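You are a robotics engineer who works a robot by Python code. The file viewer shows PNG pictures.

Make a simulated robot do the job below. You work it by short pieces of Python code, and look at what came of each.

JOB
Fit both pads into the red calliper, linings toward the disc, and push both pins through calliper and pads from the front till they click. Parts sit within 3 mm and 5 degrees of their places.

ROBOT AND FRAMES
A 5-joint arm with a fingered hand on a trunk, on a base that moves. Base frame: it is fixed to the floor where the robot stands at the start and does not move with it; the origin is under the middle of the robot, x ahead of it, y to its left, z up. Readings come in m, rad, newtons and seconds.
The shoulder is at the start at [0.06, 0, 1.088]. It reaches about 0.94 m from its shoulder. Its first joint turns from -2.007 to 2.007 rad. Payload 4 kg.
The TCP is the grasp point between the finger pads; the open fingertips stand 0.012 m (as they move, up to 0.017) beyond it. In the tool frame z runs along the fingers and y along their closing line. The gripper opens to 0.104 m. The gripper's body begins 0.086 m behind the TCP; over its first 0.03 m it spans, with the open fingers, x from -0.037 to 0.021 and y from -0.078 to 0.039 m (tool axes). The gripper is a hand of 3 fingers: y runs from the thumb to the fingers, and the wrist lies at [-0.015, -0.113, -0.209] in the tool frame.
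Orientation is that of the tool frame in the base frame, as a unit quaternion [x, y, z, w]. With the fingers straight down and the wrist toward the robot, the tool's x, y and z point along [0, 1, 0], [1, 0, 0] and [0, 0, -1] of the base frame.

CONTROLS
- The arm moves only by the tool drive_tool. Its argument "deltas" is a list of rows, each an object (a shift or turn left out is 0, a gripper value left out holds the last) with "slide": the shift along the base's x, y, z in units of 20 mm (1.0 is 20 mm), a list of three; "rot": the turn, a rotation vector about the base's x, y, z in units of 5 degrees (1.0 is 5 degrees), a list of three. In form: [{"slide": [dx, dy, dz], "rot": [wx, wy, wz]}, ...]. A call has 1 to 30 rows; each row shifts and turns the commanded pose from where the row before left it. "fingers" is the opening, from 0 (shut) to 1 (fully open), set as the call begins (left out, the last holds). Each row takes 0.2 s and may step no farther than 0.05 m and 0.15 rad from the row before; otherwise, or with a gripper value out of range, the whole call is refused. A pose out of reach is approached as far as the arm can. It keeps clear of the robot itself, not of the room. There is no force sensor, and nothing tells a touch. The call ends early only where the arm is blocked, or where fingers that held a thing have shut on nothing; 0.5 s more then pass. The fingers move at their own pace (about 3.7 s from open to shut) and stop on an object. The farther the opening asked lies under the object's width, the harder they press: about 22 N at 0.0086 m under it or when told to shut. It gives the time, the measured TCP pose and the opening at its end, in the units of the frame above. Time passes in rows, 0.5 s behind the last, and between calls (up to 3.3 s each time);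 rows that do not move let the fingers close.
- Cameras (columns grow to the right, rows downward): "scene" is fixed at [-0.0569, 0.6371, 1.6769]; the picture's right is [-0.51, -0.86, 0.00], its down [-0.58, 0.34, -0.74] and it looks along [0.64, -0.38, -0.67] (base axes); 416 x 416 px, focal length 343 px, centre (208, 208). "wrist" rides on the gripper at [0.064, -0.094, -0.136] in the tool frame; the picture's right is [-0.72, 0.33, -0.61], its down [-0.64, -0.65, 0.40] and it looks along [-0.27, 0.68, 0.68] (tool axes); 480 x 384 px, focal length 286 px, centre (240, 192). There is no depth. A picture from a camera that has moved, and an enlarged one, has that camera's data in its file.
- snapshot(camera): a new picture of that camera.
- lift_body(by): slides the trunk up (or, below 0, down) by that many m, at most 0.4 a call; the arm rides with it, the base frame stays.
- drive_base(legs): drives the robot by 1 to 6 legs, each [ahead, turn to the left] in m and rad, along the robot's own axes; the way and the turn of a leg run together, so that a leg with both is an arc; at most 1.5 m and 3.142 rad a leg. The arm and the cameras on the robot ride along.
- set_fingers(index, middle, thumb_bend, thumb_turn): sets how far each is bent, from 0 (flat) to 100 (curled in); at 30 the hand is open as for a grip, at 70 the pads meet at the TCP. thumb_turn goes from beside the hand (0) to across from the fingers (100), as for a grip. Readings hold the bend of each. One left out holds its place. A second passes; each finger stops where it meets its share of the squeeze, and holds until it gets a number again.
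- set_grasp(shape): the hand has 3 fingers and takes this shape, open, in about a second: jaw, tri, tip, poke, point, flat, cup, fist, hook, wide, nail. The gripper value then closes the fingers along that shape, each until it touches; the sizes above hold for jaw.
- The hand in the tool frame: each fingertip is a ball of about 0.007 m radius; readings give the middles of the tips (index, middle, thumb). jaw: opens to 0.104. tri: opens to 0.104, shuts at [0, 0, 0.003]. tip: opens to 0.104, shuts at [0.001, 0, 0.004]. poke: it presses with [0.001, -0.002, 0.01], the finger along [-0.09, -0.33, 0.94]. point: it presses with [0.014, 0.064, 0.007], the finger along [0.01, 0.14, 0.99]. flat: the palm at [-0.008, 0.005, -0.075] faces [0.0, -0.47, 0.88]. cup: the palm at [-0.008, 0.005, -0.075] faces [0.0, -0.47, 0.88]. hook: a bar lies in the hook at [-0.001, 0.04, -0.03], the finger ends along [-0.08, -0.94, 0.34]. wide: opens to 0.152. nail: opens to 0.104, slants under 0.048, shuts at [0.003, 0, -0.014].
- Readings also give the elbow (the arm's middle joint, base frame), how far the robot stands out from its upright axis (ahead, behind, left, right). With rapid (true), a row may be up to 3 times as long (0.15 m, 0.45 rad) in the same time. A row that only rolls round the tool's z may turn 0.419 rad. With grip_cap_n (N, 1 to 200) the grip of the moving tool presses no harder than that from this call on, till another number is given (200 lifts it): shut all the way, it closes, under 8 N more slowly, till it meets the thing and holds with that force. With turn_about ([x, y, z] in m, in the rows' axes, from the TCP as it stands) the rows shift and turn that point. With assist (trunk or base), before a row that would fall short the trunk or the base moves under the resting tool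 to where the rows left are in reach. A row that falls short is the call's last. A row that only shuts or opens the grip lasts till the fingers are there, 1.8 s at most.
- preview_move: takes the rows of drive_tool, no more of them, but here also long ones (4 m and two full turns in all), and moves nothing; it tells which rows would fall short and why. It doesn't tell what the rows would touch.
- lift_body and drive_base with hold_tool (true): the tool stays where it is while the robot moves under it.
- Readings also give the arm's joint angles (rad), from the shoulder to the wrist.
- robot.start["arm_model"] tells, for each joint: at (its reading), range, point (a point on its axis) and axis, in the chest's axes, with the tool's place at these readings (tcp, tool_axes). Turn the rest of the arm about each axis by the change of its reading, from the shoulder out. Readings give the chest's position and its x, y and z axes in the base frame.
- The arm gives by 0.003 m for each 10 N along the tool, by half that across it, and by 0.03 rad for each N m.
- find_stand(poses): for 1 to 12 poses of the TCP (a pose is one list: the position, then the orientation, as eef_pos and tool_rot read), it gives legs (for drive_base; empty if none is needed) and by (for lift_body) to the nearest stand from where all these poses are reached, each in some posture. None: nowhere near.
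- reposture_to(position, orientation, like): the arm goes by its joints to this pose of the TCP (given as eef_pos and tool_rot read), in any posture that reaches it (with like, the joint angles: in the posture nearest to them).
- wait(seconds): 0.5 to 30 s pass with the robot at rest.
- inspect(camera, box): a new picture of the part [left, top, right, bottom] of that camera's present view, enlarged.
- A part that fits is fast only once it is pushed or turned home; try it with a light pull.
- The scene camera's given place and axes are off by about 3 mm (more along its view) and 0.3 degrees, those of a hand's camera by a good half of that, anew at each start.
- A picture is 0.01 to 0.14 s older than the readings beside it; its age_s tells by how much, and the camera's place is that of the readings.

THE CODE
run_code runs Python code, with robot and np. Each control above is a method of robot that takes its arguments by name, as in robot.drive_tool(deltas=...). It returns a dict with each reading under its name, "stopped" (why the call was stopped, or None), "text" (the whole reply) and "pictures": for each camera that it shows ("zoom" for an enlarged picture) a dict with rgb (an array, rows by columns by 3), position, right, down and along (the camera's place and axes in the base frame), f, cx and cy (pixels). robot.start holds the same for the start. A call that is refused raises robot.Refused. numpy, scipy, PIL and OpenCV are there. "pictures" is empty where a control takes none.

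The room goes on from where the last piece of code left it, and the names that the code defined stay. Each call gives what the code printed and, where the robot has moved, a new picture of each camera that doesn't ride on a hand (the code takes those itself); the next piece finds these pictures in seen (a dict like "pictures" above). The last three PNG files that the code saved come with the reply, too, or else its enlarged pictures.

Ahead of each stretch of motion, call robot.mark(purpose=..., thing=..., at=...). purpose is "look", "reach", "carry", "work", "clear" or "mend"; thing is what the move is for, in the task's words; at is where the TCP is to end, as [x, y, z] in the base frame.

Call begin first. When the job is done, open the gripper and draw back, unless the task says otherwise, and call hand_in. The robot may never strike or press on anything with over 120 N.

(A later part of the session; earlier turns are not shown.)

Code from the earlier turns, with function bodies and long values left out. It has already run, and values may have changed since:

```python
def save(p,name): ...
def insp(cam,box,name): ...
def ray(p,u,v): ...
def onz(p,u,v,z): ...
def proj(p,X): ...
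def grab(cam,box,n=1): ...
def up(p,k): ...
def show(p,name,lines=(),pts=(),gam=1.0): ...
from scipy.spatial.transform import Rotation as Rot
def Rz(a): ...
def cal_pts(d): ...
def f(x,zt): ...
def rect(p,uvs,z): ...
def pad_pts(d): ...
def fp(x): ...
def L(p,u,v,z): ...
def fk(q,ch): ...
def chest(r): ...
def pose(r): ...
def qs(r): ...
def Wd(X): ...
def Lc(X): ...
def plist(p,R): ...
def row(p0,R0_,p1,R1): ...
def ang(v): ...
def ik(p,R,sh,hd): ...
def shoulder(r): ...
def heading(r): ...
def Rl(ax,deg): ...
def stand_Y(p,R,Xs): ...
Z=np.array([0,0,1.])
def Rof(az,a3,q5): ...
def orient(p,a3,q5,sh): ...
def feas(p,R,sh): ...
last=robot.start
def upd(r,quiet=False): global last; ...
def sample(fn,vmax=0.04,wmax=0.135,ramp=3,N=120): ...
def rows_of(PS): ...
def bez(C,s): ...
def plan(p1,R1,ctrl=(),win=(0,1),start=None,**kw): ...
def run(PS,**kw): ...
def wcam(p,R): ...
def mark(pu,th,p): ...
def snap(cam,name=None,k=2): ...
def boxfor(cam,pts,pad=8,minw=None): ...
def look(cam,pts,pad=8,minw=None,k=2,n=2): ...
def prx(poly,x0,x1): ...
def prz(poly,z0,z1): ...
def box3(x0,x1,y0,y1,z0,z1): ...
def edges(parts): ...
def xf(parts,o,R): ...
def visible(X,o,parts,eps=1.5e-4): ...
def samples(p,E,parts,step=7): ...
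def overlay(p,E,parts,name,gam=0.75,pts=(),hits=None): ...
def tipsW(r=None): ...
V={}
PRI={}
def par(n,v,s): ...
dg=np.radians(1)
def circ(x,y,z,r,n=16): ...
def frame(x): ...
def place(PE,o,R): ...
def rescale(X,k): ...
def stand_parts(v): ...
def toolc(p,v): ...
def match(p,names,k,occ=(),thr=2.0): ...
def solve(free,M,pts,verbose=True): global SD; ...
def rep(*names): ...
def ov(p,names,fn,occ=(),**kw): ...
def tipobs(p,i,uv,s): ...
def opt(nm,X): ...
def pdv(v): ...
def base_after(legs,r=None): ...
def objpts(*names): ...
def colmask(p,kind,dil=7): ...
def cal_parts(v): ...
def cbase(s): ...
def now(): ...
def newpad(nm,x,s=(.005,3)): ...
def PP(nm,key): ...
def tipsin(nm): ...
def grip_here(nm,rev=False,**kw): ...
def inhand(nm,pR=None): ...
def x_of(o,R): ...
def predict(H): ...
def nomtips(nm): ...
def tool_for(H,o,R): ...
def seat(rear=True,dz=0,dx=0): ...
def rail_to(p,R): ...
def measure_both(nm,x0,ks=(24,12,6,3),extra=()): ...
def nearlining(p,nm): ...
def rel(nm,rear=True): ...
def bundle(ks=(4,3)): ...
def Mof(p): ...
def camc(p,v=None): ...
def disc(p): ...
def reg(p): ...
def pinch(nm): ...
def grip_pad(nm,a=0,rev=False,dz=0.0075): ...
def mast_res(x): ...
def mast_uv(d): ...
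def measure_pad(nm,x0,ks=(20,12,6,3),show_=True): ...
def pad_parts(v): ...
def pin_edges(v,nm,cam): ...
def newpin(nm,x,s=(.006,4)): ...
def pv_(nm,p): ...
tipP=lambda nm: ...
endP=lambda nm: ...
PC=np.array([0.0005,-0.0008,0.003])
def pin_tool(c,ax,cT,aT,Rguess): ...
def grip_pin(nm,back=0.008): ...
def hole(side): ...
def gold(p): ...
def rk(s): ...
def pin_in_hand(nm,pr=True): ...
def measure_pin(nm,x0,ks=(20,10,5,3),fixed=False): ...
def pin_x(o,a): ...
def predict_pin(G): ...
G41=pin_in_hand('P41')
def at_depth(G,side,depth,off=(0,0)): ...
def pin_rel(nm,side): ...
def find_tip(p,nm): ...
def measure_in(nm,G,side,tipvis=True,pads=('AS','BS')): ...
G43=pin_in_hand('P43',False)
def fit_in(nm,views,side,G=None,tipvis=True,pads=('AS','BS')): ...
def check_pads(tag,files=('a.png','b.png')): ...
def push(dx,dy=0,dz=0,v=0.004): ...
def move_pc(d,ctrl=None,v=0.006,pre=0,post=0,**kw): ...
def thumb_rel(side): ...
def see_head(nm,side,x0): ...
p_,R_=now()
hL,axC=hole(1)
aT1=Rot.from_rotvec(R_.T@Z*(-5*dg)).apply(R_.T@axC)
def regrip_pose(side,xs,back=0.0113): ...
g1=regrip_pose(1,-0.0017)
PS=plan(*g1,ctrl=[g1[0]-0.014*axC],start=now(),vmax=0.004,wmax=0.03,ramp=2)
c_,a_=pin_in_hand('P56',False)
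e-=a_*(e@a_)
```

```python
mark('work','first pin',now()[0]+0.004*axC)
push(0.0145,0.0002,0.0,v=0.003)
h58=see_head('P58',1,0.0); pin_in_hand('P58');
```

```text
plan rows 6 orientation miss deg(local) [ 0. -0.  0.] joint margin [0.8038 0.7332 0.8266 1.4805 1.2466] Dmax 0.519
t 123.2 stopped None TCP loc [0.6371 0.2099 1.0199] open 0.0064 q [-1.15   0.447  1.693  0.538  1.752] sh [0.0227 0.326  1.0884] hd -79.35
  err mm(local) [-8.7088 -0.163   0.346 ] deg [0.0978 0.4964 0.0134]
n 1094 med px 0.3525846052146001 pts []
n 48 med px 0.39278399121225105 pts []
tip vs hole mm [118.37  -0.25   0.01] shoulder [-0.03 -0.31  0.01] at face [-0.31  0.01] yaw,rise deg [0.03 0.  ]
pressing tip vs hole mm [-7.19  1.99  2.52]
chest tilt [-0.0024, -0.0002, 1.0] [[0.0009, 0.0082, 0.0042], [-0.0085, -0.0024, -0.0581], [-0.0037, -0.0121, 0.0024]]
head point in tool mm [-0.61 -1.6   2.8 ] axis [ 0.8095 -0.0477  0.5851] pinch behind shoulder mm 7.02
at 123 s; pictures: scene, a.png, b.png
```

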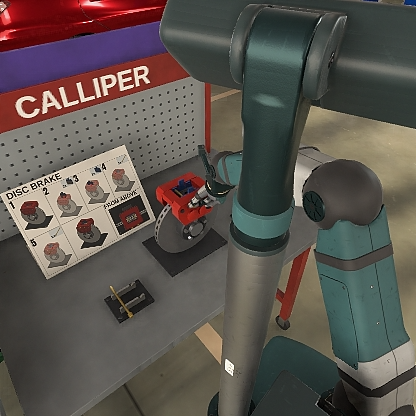

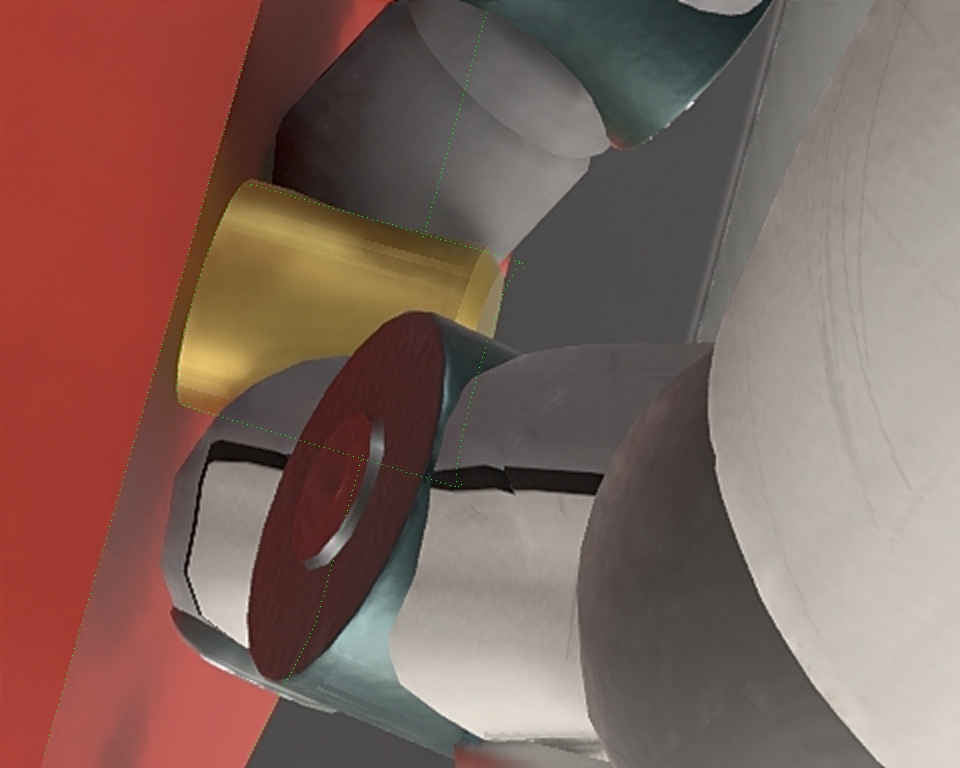

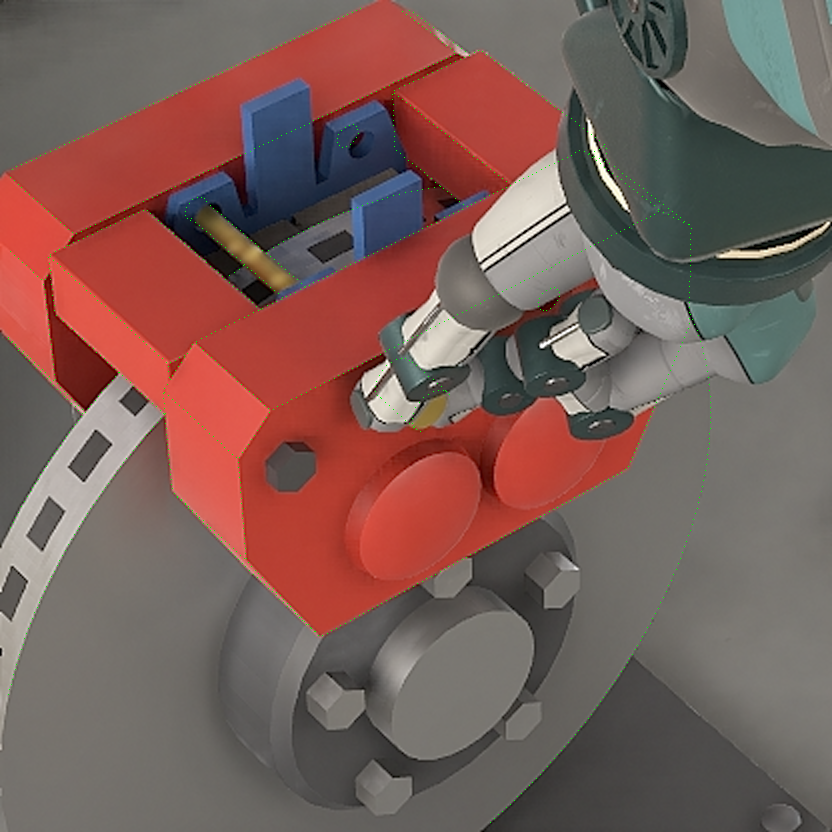

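```python
push(-0.0162,0.0,0.0,v=0.004)
h59=see_head('P59',1,0.0); pin_in_hand('P59');
```

```text
plan rows 6 orientation miss deg(local) [ 0. -0.  0.] joint margin [0.809  0.7166 0.8086 1.4706 1.2514] Dmax 0.516
t 124.6 stopped None TCP loc [0.6325 0.2102 1.0185] open 0.0065 q [-1.147  0.421  1.735  0.503  1.752] sh [0.0262 0.3261 1.0883] hd -79.23
  err mm(local) [11.9948  0.9466 -1.377 ] deg [ 0.0645 -0.7926 -0.1485]
n 1125 med px 0.35041496510500014 pts []
n 50 med px 0.410895494983335 pts []
tip vs hole mm [118.39   0.01   0.01] shoulder [-0.01 -0.07  0.01] at face [-0.07  0.01] yaw,rise deg [0.04 0.  ]
pressing tip vs hole mm [-10.52   2.5    2.16]
chest tilt [0.001, 0.0002, 1.0] [[0.002, 0.0079, 0.0043], [-0.0085, -0.0024, -0.0581], [-0.0001, -0.0121, 0.002]]
head point in tool mm [ 2.32 -1.76  4.42] axis [ 0.8024 -0.041   0.5953] pinch behind shoulder mm 10.34
at 125 s; pictures: scene, a.png, b.png
```

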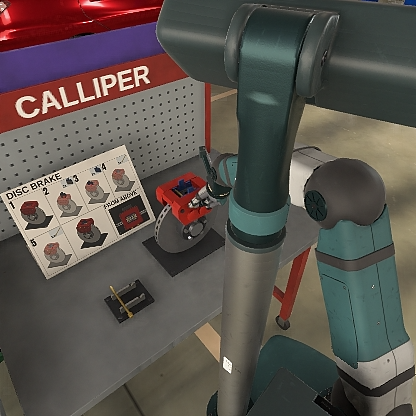

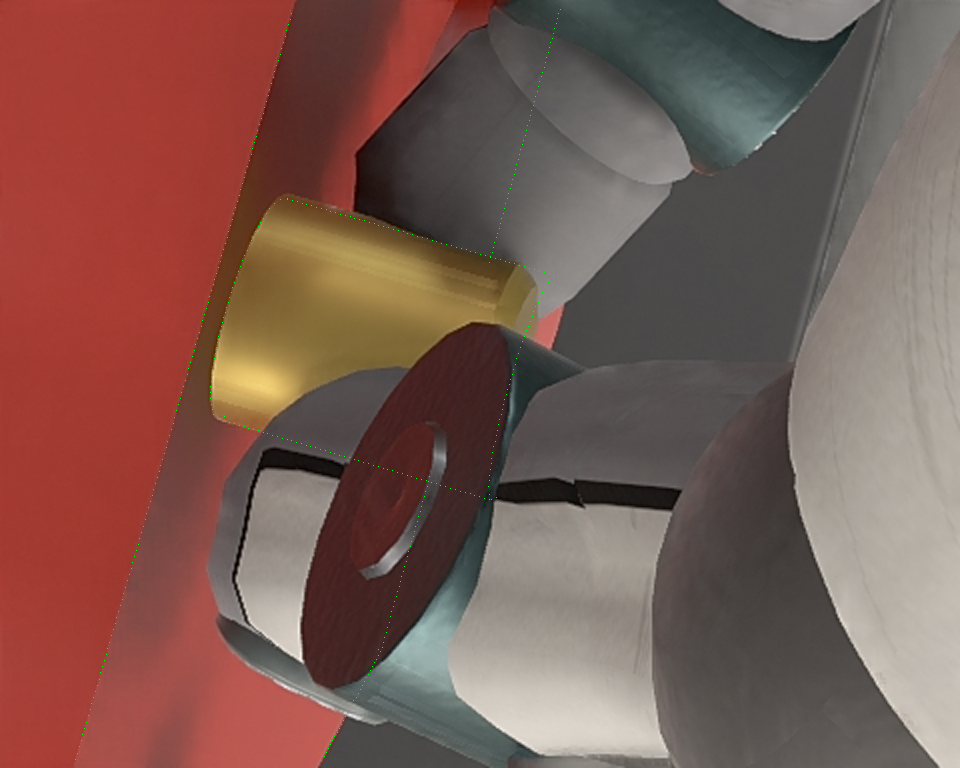

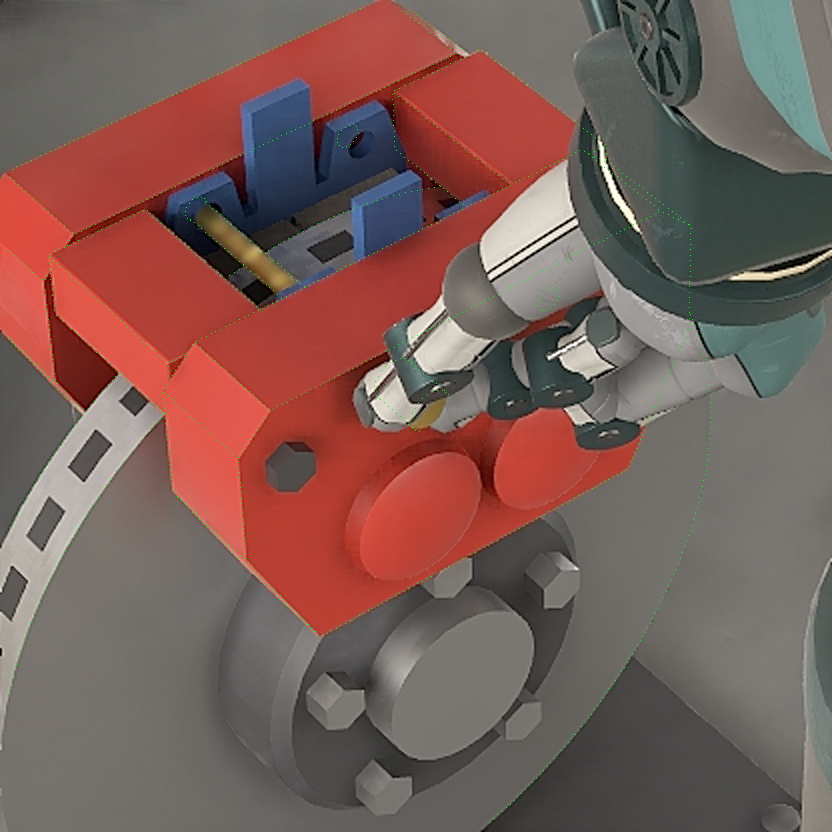

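```python
push(-0.0028,0.0,0.0,v=0.002)
h60=see_head('P60',1,-0.0005); pin_in_hand('P60');
```

```text
plan rows 3 orientation miss deg(local) [ 0.  0. -0.] joint margin [0.8131 0.7285 0.8203 1.5044 1.2521] Dmax 0.506
t 125.3 stopped None TCP loc [0.6331 0.2099 1.0196] open 0.0065 q [-1.147  0.415  1.74   0.499  1.751] sh [0.0266 0.3261 1.0883] hd -79.23
  err mm(local) [2.5818 0.1287 0.0939] deg [ 0.0412 -0.1277  0.0344]
n 1126 med px 0.3542759227605349 pts []
n 49 med px 0.3597950675164667 pts []
tip vs hole mm [118.25   0.03   0.01] shoulder [-0.15 -0.02  0.01] at face [-0.02  0.01] yaw,rise deg [0.02 0.  ]
pressing tip vs hole mm [-11.22   2.62   2.28]
chest tilt [0.0015, 0.0003, 1.0] [[0.002, 0.0079, 0.0043], [-0.0085, -0.0024, -0.0581], [-0.0001, -0.0121, 0.002]]
head point in tool mm [ 2.73 -1.65  4.8 ] axis [ 0.8019 -0.04    0.5961] pinch behind shoulder mm 10.89
at 125 s; pictures: scene, a.png, b.png
```

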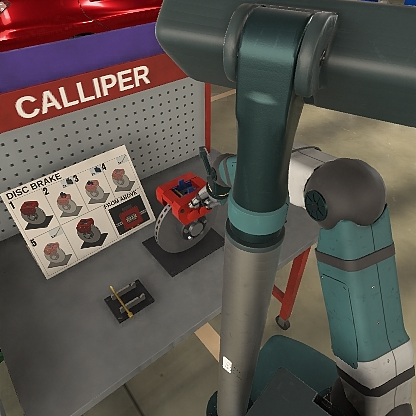

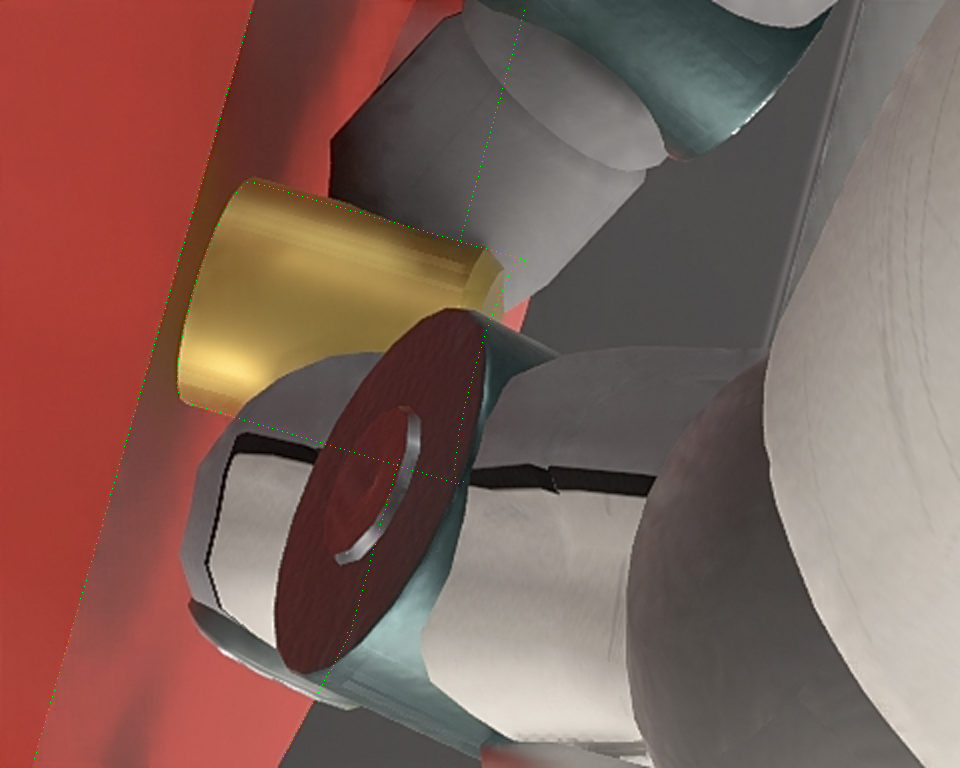

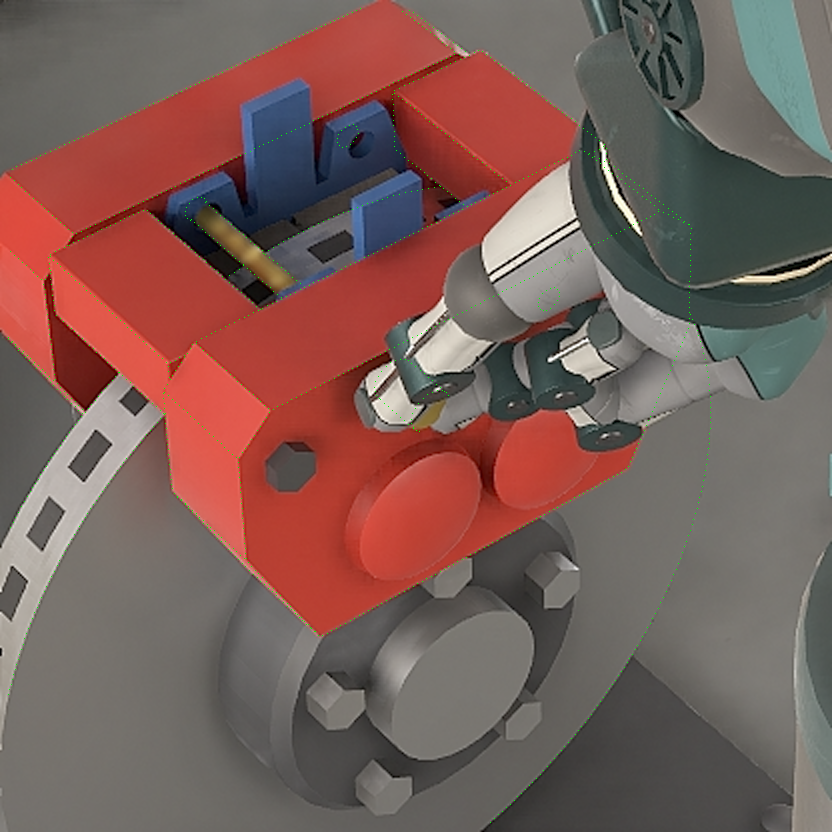

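```python
push(-0.0018,0.0,0.0,v=0.002)
h61=see_head('P61',1,-0.0005); pin_in_hand('P61');
```

```text
plan rows 2 orientation miss deg(local) [ 0.  0. -0.] joint margin [0.8134 0.7274 0.8184 1.5078 1.2523] Dmax 0.505
t 125.9 stopped None TCP loc [0.6305 0.2112 1.02  ] open 0.0064 q [-1.147  0.408  1.751  0.496  1.751] sh [0.0265 0.3261 1.0883] hd -79.35
  err mm(local) [-0.3669  1.2962  0.3757] deg [ 0.0577 -0.0504  0.0334]
n 1119 med px 0.3443307172150227 pts []
n 52 med px 0.5273465418211336 pts []
tip vs hole mm [115.77   0.11   0.01] shoulder [-2.63  0.06  0.01] at face [0.06 0.01] yaw,rise deg [0.03 0.  ]
pressing tip vs hole mm [-13.71   2.72   2.17]
chest tilt [0.0014, 0.0002, 1.0] [[0.002, 0.0079, 0.0043], [-0.0085, -0.0024, -0.0581], [-0.0001, -0.0121, 0.002]]
head point in tool mm [ 2.8  -1.7   4.72] axis [ 0.8019 -0.0402  0.5962] pinch behind shoulder mm 10.9
at 126 s; pictures: scene, a.png, b.png
```

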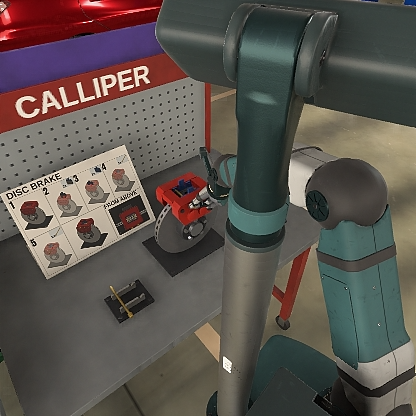

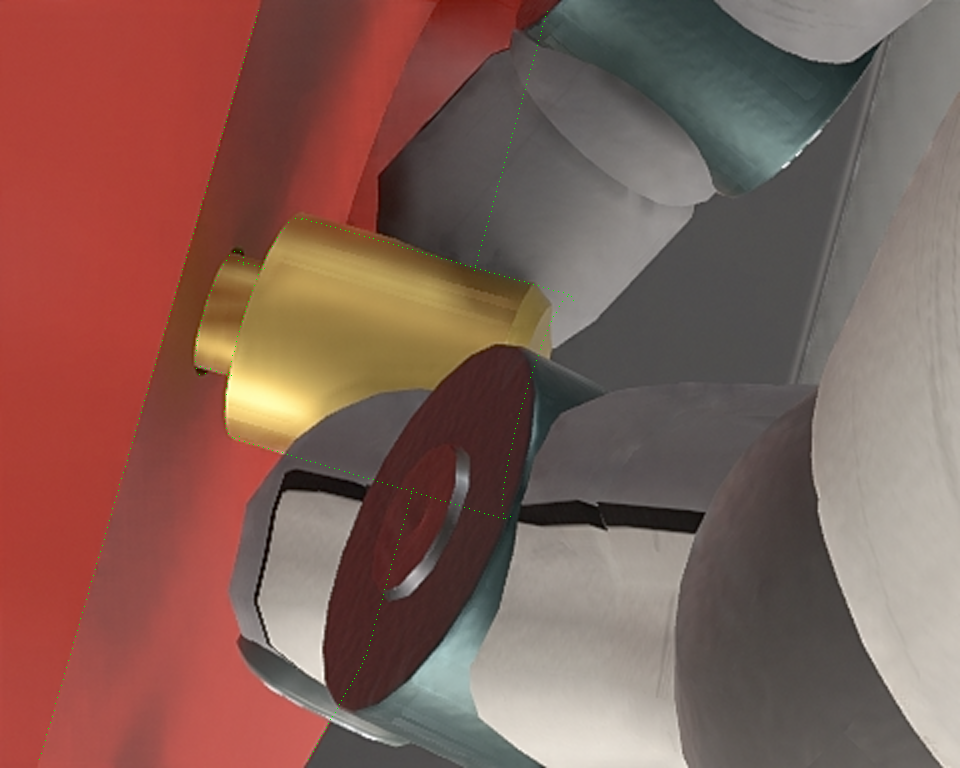

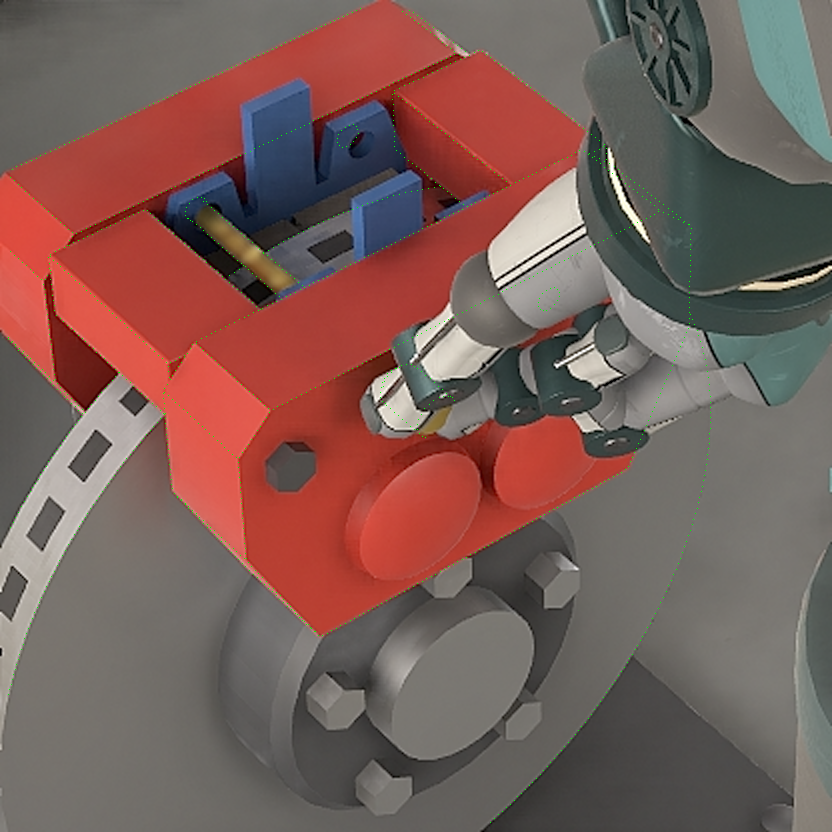

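```python
push(0.0195,0.0,0.0,v=0.004)
h62=see_head('P62',1,0.0); pin_in_hand('P62')
push(-0.0100,0.0,0.0,v=0.005)
h63=see_head('P63',1,0.0); pin_in_hand('P63');
```

```text
plan rows 6 orientation miss deg(local) [ 0. -0.  0.] joint margin [0.8045 0.7261 0.8162 1.4826 1.2445] Dmax 0.521
t 127.4 stopped None TCP loc [0.6371 0.2083 1.0212] open 0.0065 q [-1.148  0.443  1.696  0.532  1.754] sh [0.0229 0.3246 1.0888] hd -79.35
  err mm(local) [-12.5229  -1.7278   1.698 ] deg [ 0.154   0.6995 -0.121 ]
n 1110 med px 0.3413003582899121 pts []
n 50 med px 1.1800897095915035 pts []
tip vs hole mm [116.98  -0.31  -0.01] shoulder [-1.43 -0.33 -0.02] at face [-0.33 -0.02] yaw,rise deg [0.01 0.  ]
pressing tip vs hole mm [-7.17  1.29  3.11]
chest tilt [-0.0023, -0.0002, 1.0] [[0.0008, 0.0087, 0.0038], [-0.0085, -0.0024, -0.0581], [-0.0037, -0.0125, 0.0021]]
head point in tool mm [-2.29 -1.71  2.68] axis [ 0.8066 -0.0486  0.5891] pinch behind shoulder mm 5.61
plan rows 4 orientation miss deg(local) [ 0. -0.  0.] joint margin [0.8079 0.7301 0.8285 1.4759 1.2462] Dmax 0.515
t 128.3 stopped None TCP loc [0.6353 0.2103 1.0202] open 0.0064 q [-1.148  0.428  1.721  0.515  1.752] sh [0.0251 0.3255 1.0887] hd -79.23
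  err mm(local) [ 8.6258  1.7193 -0.253 ] deg [ 0.0558 -0.3876  0.0815]
n 1111 med px 0.3629942583967638 pts []
n 51 med px 0.6629005030687118 pts []
tip vs hole mm [117.47   0.2    0.  ] shoulder [-0.93  0.2  -0.  ] at face [ 0.2 -0. ] yaw,rise deg [0. 0.]
pressing tip vs hole mm [-8.48  2.08  2.96]
chest tilt [0.0002, 0.0, 1.0] [[0.0008, 0.0087, 0.0038], [-0.0085, -0.0024, -0.0581], [-0.0025, -0.0124, 0.0018]]
head point in tool mm [-0.68 -1.7   3.51] axis [ 0.8041 -0.043   0.593 ] pinch behind shoulder mm 7.39
at 128 s; pictures: scene, a.png, b.png
```

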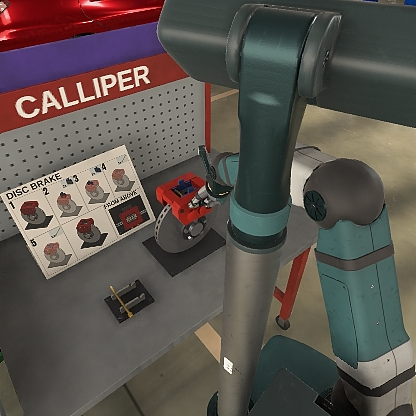

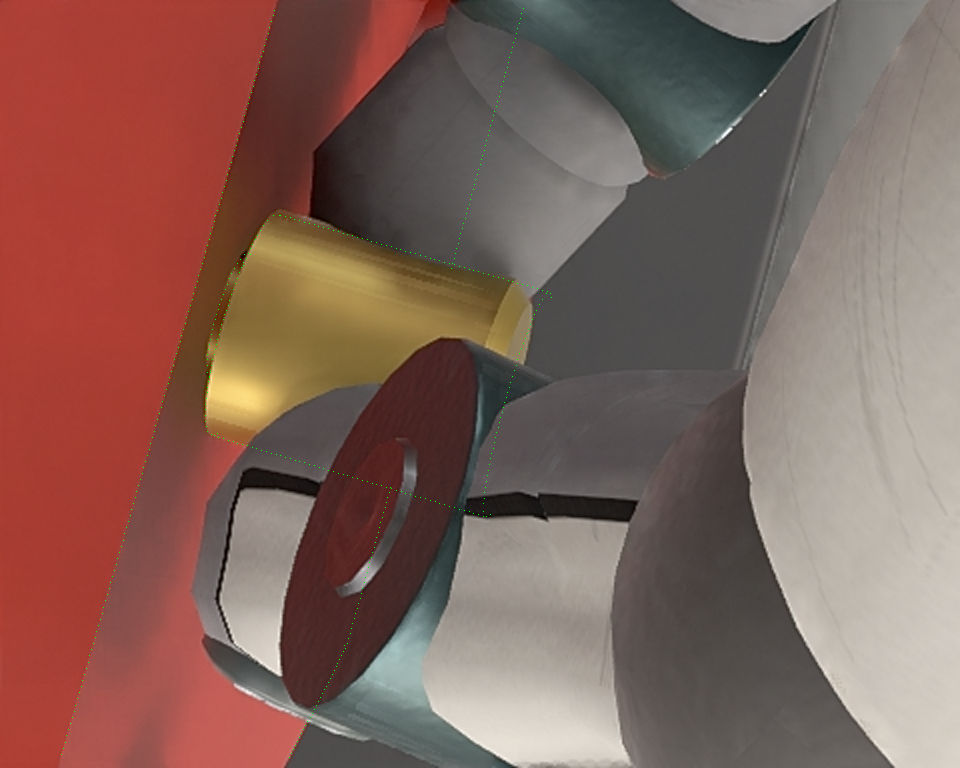

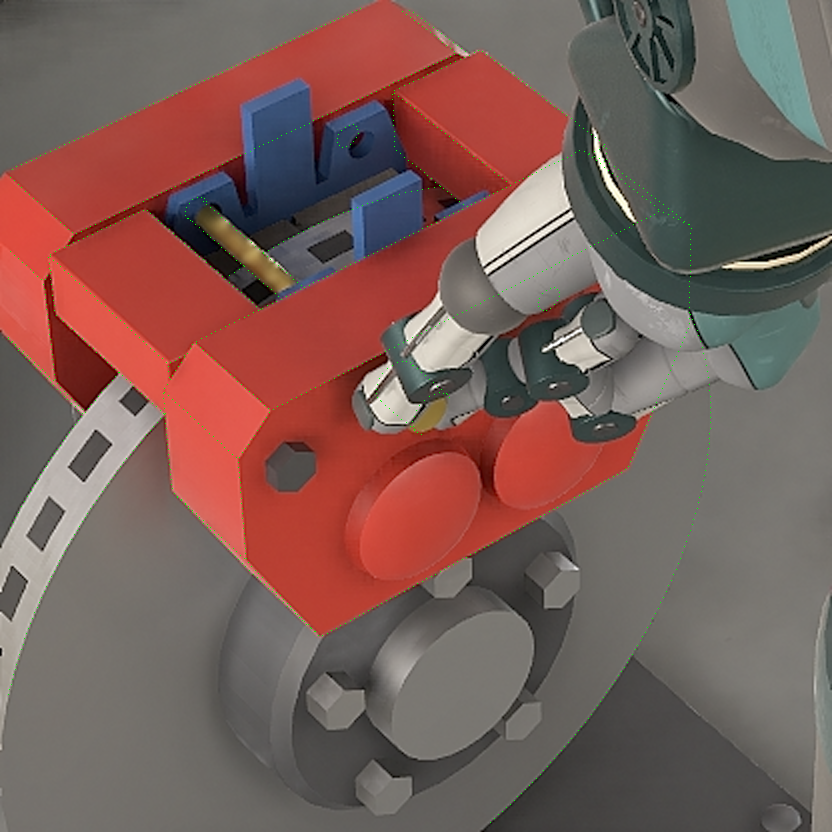

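```python
V['nd'][5]=0.0142; PRI['nd'][0][5]=0.0142; PRI['nd'][1][5]=0.0002
gP,RP=grip_pin('PL',0.0095); z0=np.cross(frame(V['PL'])[1][:,0],RP[:,1]); z0/=np.linalg.norm(z0); pre=gP-0.022*z0+0.003*Z
p_,R_=now(); mark('clear','first pin',p_-0.022*axC)
PS=plan(p_-0.022*axC,R_,start=now(),vmax=0.012,ramp=1); run([PS[0]]*3+PS,fingers=0.245)
mark('reach','second pin',gP)
PS=plan(pre,RP,ctrl=[Wd([0.55,0.23,1.02]),Wd([0.56,0.42,0.88])],start=now(),vmax=0.035,ramp=3); run(PS)
v65,s65=measure_pin('PL',None,fixed=['PL']); tipsin('PL');
```

```text
plan rows 2 orientation miss deg(local) [-0.2581  0.0655 -0.144 ] joint margin [0.8116 0.6888 0.763  1.4926 1.2492] Dmax 0.51
t 130.3 stopped None TCP loc [0.6118 0.2105 1.0191] open 0.0268 q [-1.141  0.372  1.81   0.48   1.745] sh [0.0247 0.3257 1.0887] hd -79.35
  err mm(local) [-1.5974  1.1698 -1.1899] deg [ 0.0678 -0.2079  0.0063]
plan rows 12 orientation miss deg(local) [-0.6707 -0.1485 -0.3502] joint margin [0.352  0.6179 0.462  1.5318 0.7077] Dmax 0.487
t 133.3 stopped None TCP loc [0.5765 0.466  0.806 ] open 0.0268 q [-1.607  0.745  1.974 -0.019  2.286] sh [0.025  0.3257 1.0887] hd -79.35
  err mm(local) [-0.3666  1.1957 -0.5173] deg [-0.2801  0.0069  0.4529]
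n 214 med px 0.21136691403034752 pts []
PL [588.55 484.01 788.9   -0.     0.01   0.11] +- 
n65 [ 0.67 -0.67  0.05  0.05  0.04 -0.01] +- [0.18 0.17 0.38 0.06 0.06 0.04]
head point in tool mm [-11.98   0.94  22.69] axis [ 0.8071 -0.0813  0.5848] pinch behind shoulder mm 9.3
tips in pad frame [[-10.5653 -29.0553  -0.6361]
 [-46.2737 -39.6449  43.5489]
 [ -8.0564  -3.7492  32.0723]]
at 133 s; pictures: scene, a.png, b.png
```

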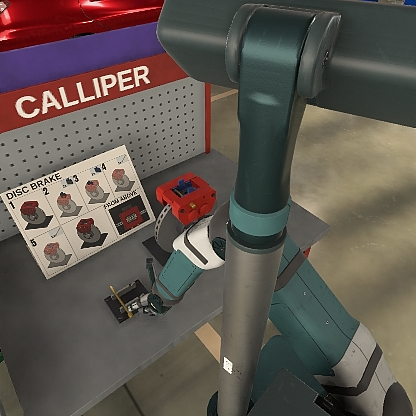

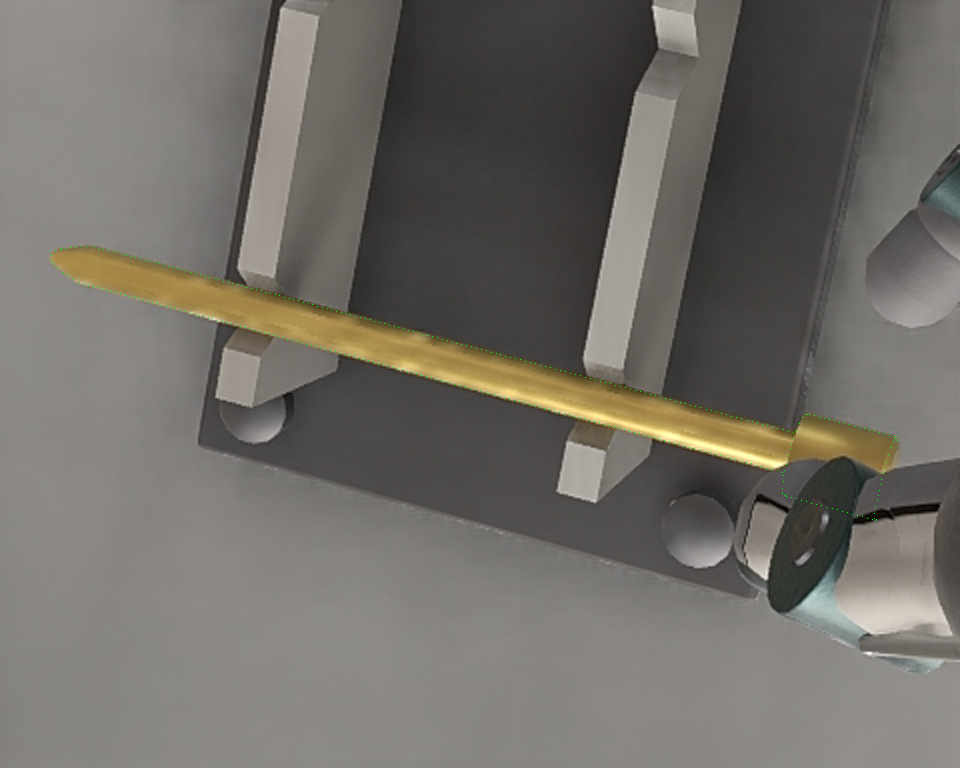

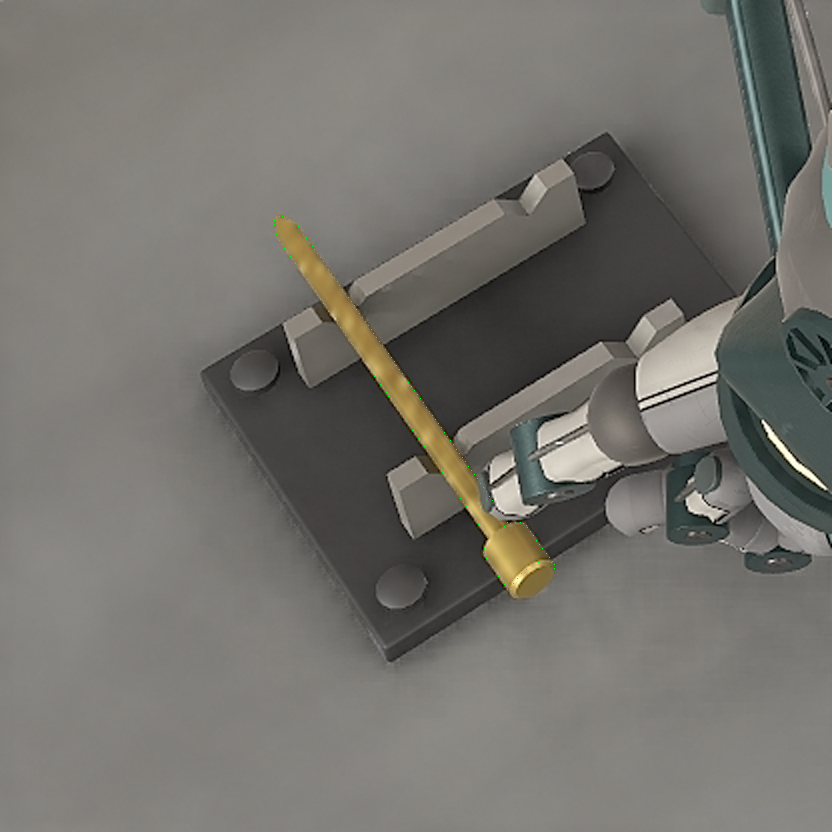

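```python
gP,RP=grip_pin('PL',0.0092)
PS=plan(gP-0.0008*Z,RP,ctrl=[gP-0.010*z0],start=now(),vmax=0.009,ramp=2); run(PS)
v66,s66=measure_pin('PL',None,fixed=['PL'])
c_,a_=pin_in_hand('PL',False); e=c_-0.0012*a_-(PC+[0,-0.0003,0]); print('off',e*1000)
if np.linalg.norm(e)<0.0035:
    p_,R_=now()
    if np.linalg.norm(e)>0.0009: PS=plan(p_+0.7*R_@e,R_,start=now(),ramp=1)
    else: PS=[(p_,R_)]
    run(PS+[PS[-1]]*9,fingers=0); print(last['fingertips'],last['bend'])
    v67,s67=measure_pin('Q67',V['PL'])
```

```text
plan rows 4 orientation miss deg(local) [-0. -0. -0.] joint margin [0.3213 1.0613 0.5924 1.9607 0.6804] Dmax 0.452
t 134.4 stopped None TCP loc [0.5779 0.4809 0.7884] open 0.0268 q [-1.635  0.796  1.944 -0.042  2.327] sh [0.0251 0.3257 1.0887] hd -79.35
  err mm(local) [ 0.7431 -1.0148 -0.5607] deg [ 0.0638  0.0965 -0.3791]
n 229 med px 0.23798882070333582 pts []
PL [588.55 484.01 788.9   -0.     0.01   0.11] +- 
n66 [ 0.39  0.18  0.73  0.04 -0.01  0.02] +- [0.18 0.17 0.44 0.06 0.06 0.04]
head point in tool mm [ 0.26 -1.86  3.21] axis [ 0.8041 -0.0888  0.5878] pinch behind shoulder mm 8.03
off [-1.2003 -0.6515 -0.4917]
plan rows 1 orientation miss deg(local) [0.0351 0.0089 0.0184] joint margin [0.3216 1.1109 0.6196 1.963  0.6741] Dmax 0.453
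t 136.6 stopped None TCP loc [0.577  0.4831 0.7906] open 0.0058 q [-1.637  0.792  1.948 -0.042  2.328] sh [0.0251 0.3257 1.0887] hd -79.35
  err mm(local) [-0.4768  1.5261  1.1935] deg [ 0.0249 -0.0203 -0.0086]
[[0.0012, 0.0083, 0.0042], [-0.0084, -0.0027, -0.0569], [-0.0002, -0.0119, 0.002]] [69.0, 99.0, 65.0, 100.0]
n 314 med px 0.1915528643455201 pts []
Q67 [588.39 485.02 791.46  -0.     1.1   -0.42] +- [0.52 0.15 0.87 0.01 0.26 0.09]
n67 [-0.15 -0.9   0.19  0.01  0.03  0.03] +- [0.47 0.31 0.53 0.06 0.06 0.06]
head point in tool mm [ 1.78 -2.76  3.45] axis [ 0.8032 -0.0681  0.5919] pinch behind shoulder mm 9.43
at 137 s; pictures: scene, a.png, b.png
```

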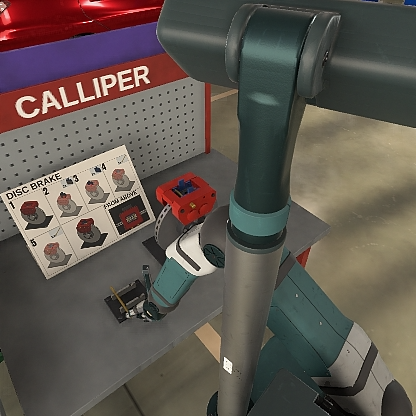

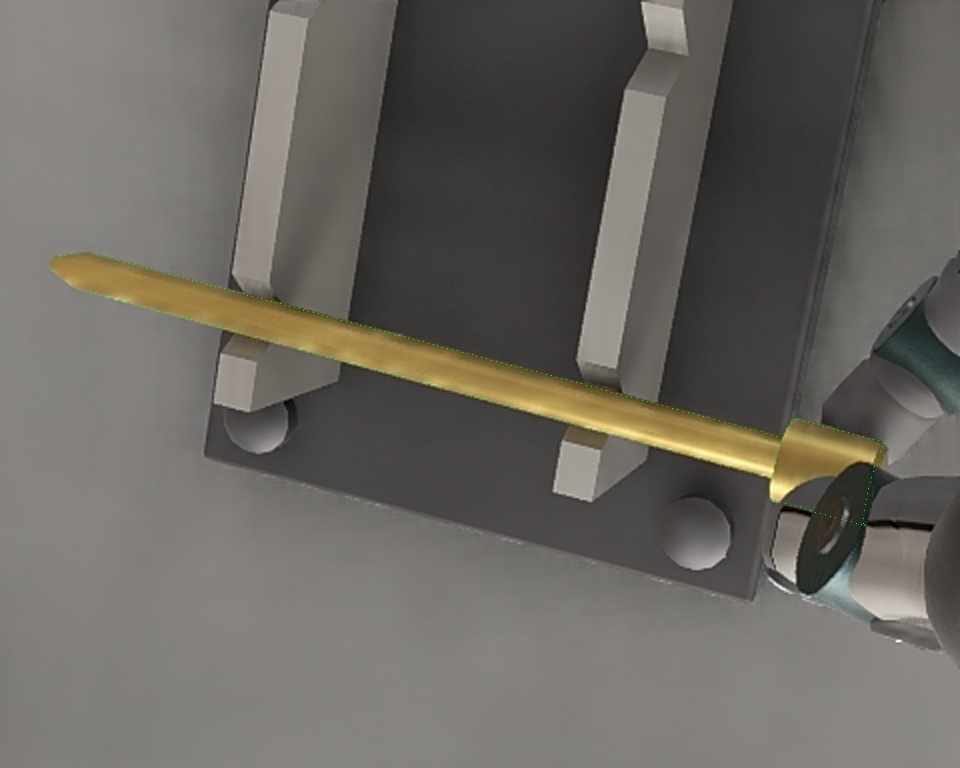

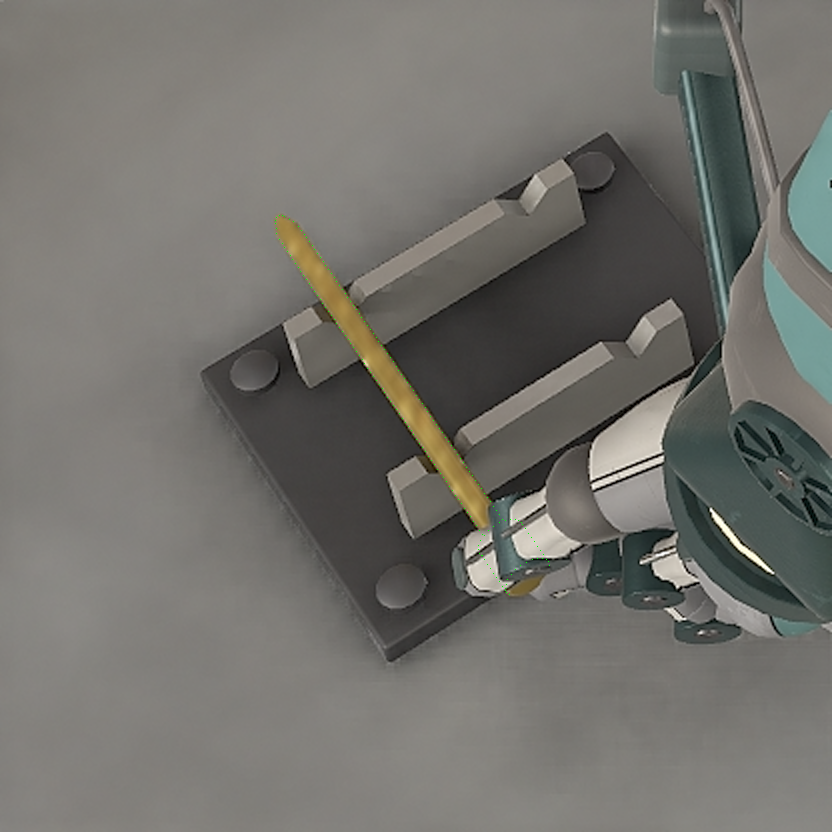

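```python
G67=pin_in_hand('Q67',False); mark('carry','second pin',at_depth(G43,-1,-0.014)[0])
p_,R_=now(); run(plan(p_+0.018*Z,R_,start=now(),vmax=0.007,ramp=2))
v68,s68=measure_pin('Q68',predict_pin((G67[0],G41[1])),ks=(30,20,10,5,3)); G68=pin_in_hand('Q68',False)
if np.linalg.norm(G68[1]-G41[1])<0.08 and np.linalg.norm(G68[0]-G67[0])<0.003:
    a_=G68[1]+(G43[1]-G41[1]); Gx=(G68[0],a_/np.linalg.norm(a_))
    PS=plan(*at_depth(Gx,-1,-0.014),ctrl=[Wd([0.52,0.46,0.93]),Wd([0.455,0.19,1.025])],start=now(),vmax=0.03,ramp=4)
    tp_=np.array([Lc(p+R@(Gx[0]+0.1265*Gx[1])) for p,R in PS]); print(tp_[-9:])
    if tp_[(tp_[:,1]>0.19)&(tp_[:,1]<0.27),0].max()<0.623:
        run(PS); m69=measure_in('Q69',Gx,-1)
```

```text
plan rows 4 orientation miss deg(local) [-0.0123 -0.0031 -0.0064] joint margin [0.3201 1.0601 0.6026 1.9642 0.6728] Dmax 0.452
t 137.9 stopped None TCP loc [0.5777 0.4812 0.809 ] open 0.0058 q [-1.637  0.747  1.958 -0.007  2.328] sh [0.0251 0.3257 1.0887] hd -79.35
  err mm(local) [ 1.0255 -0.9578  0.2123] deg [-0.153   0.0841  0.1062]
n 316 med px 0.2462027273788169 pts []
Q68 [589.44 485.02 808.4   -0.     2.77   1.18] +- [0.52 0.15 0.87 0.01 0.26 0.09]
n68 [-0.26  0.29  0.08  0.09 -0.06 -0.01] +- [0.47 0.32 0.53 0.06 0.06 0.06]
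head point in tool mm [ 1.44 -2.15  4.44] axis [ 0.78   -0.0618  0.6227] pinch behind shoulder mm 9.71
plan rows 17 orientation miss deg(local) [ 0. -0.  0.] joint margin [0.3217 0.386  0.2516 1.6513 0.6763] Dmax 0.449
[[0.634  0.3476 0.9554]
 [0.628  0.3187 0.969 ]
 [0.6229 0.289  0.9816]
 [0.619  0.2588 0.9932]
 [0.6166 0.2284 1.0036]
 [0.6168 0.1986 1.0126]
 [0.6205 0.1779 1.0177]
 [0.6267 0.167  1.0192]
 [0.6321 0.1645 1.0187]]
t 141.8 stopped None TCP loc [0.5009 0.1641 1.0201] open 0.0058 q [-0.993  0.122  2.161  0.354  1.658] sh [0.0249 0.3256 1.0887] hd -79.35
  err mm(local) [-0.5825  2.8111  0.2981] deg [ 0.0334 -0.1307 -0.0125]
n 309 med px 0.29118174627405913 pts []
n69 [-0.31 -0.65  0.1   0.05 -0.01  0.09] +- [0.26 0.15 0.24 0.05 0.06 0.05]
n 0 med px 0 pts [-0.  0. -0. -0.]
n 499 med px 0.3599645623073366 pts []
Q69 [ 512.75  166.26 1018.56    0.      1.17   -1.15] +- [0.12 0.05 0.26 0.01 0.16 0.04]
head point in tool mm [ 1.32 -1.96  4.78] axis [ 0.7689 -0.0657  0.636 ] pinch behind shoulder mm 9.84
tip vs hole mm [-14.93  -0.61  -2.55] shoulder [-133.28    2.06   -0.14] at face [-0.94 -2.86] yaw,rise deg [-1.29 -1.17]
at 142 s; pictures: scene, a.png, b.png, c.png
```

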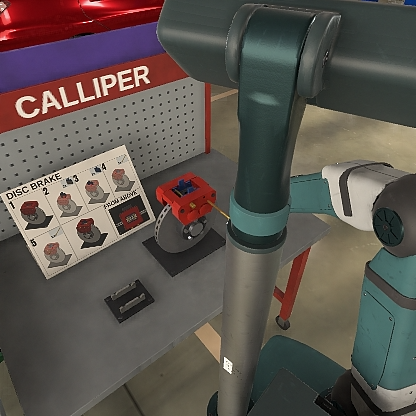

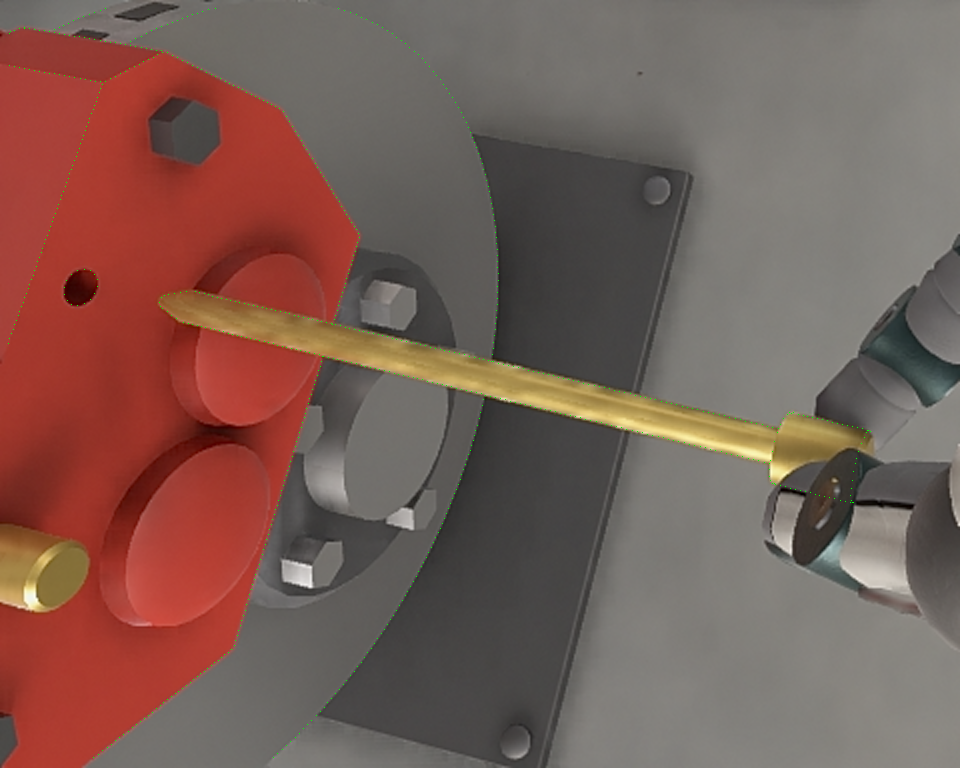

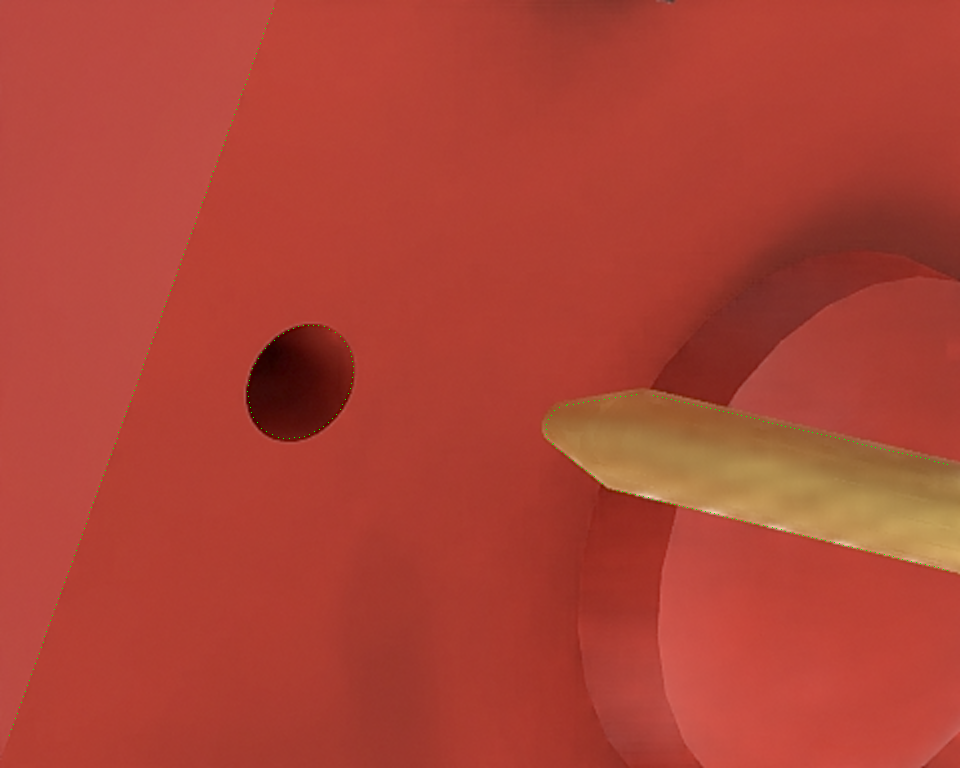

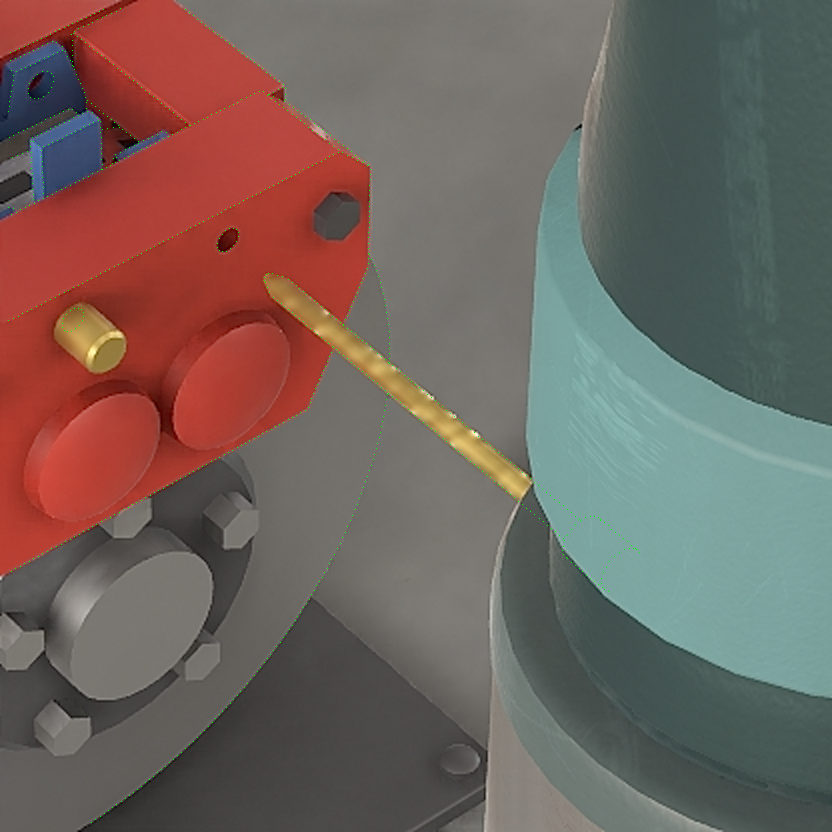

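```python
G69=pin_in_hand('Q69',False)
run(plan(*at_depth(G69,-1,-0.003),start=now(),vmax=0.004,wmax=0.02,ramp=2))
m70=measure_in('Q70',G69,-1); tip,s_,a_=pin_rel('Q70',-1); G70=pin_in_hand('Q70',False)
if np.linalg.norm(tip[1:])<1.6 and tip[0]<-0.001 and np.linalg.norm(tip[1:])<0.0016:
    mark('work','second pin',at_depth(G70,-1,0.1184)[0])
    run(plan(*at_depth(G70,-1,0.015),ctrl=[at_depth(G70,-1,-0.003)[0]],start=now(),vmax=0.004,wmax=0.02,ramp=2))
    m71=measure_in('Q71',G70,-1,False); print(last['chest axes'][2])
```

```text
plan rows 5 orientation miss deg(local) [ 0. -0.  0.] joint margin [0.9619 0.437  0.405  1.6543 1.344 ] Dmax 0.399
t 143.0 stopped None TCP loc [0.5144 0.1594 1.0179] open 0.0058 q [-0.995  0.154  2.135  0.323  1.637] sh [0.0249 0.3256 1.0887] hd -79.35
  err mm(local) [ 1.9499 -1.8133 -2.2584] deg [ 0.1083  0.02   -0.1878]
n 360 med px 0.2962092733299986 pts []
n70 [-0.73 -0.26  1.61  0.02 -0.04  0.01] +- [0.22 0.14 0.23 0.05 0.05 0.05]
n 0 med px 0 pts [-0.  -0.2 -0.2  0.1]
n 518 med px 0.3175795204092382 pts []
Q70 [ 525.62  162.19 1018.58    0.     -0.03   -0.09] +- [0.12 0.05 0.23 0.01 0.15 0.03]
head point in tool mm [ 1.43 -2.21  4.3 ] axis [ 0.7693 -0.065   0.6355] pinch behind shoulder mm 9.64
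tip vs hole mm [-2.01 -2.5  -0.05] shoulder [-120.42   -2.03   -0.12] at face [-2.51 -0.05] yaw,rise deg [-0.23  0.03]
tip vs hole mm [-2.01 -2.5  -0.05] shoulder [-120.42   -2.03   -0.12] at face [-2.51 -0.05] yaw,rise deg [-0.23  0.03]
at 143 s; pictures: scene, a.png, b.png, c.png
```

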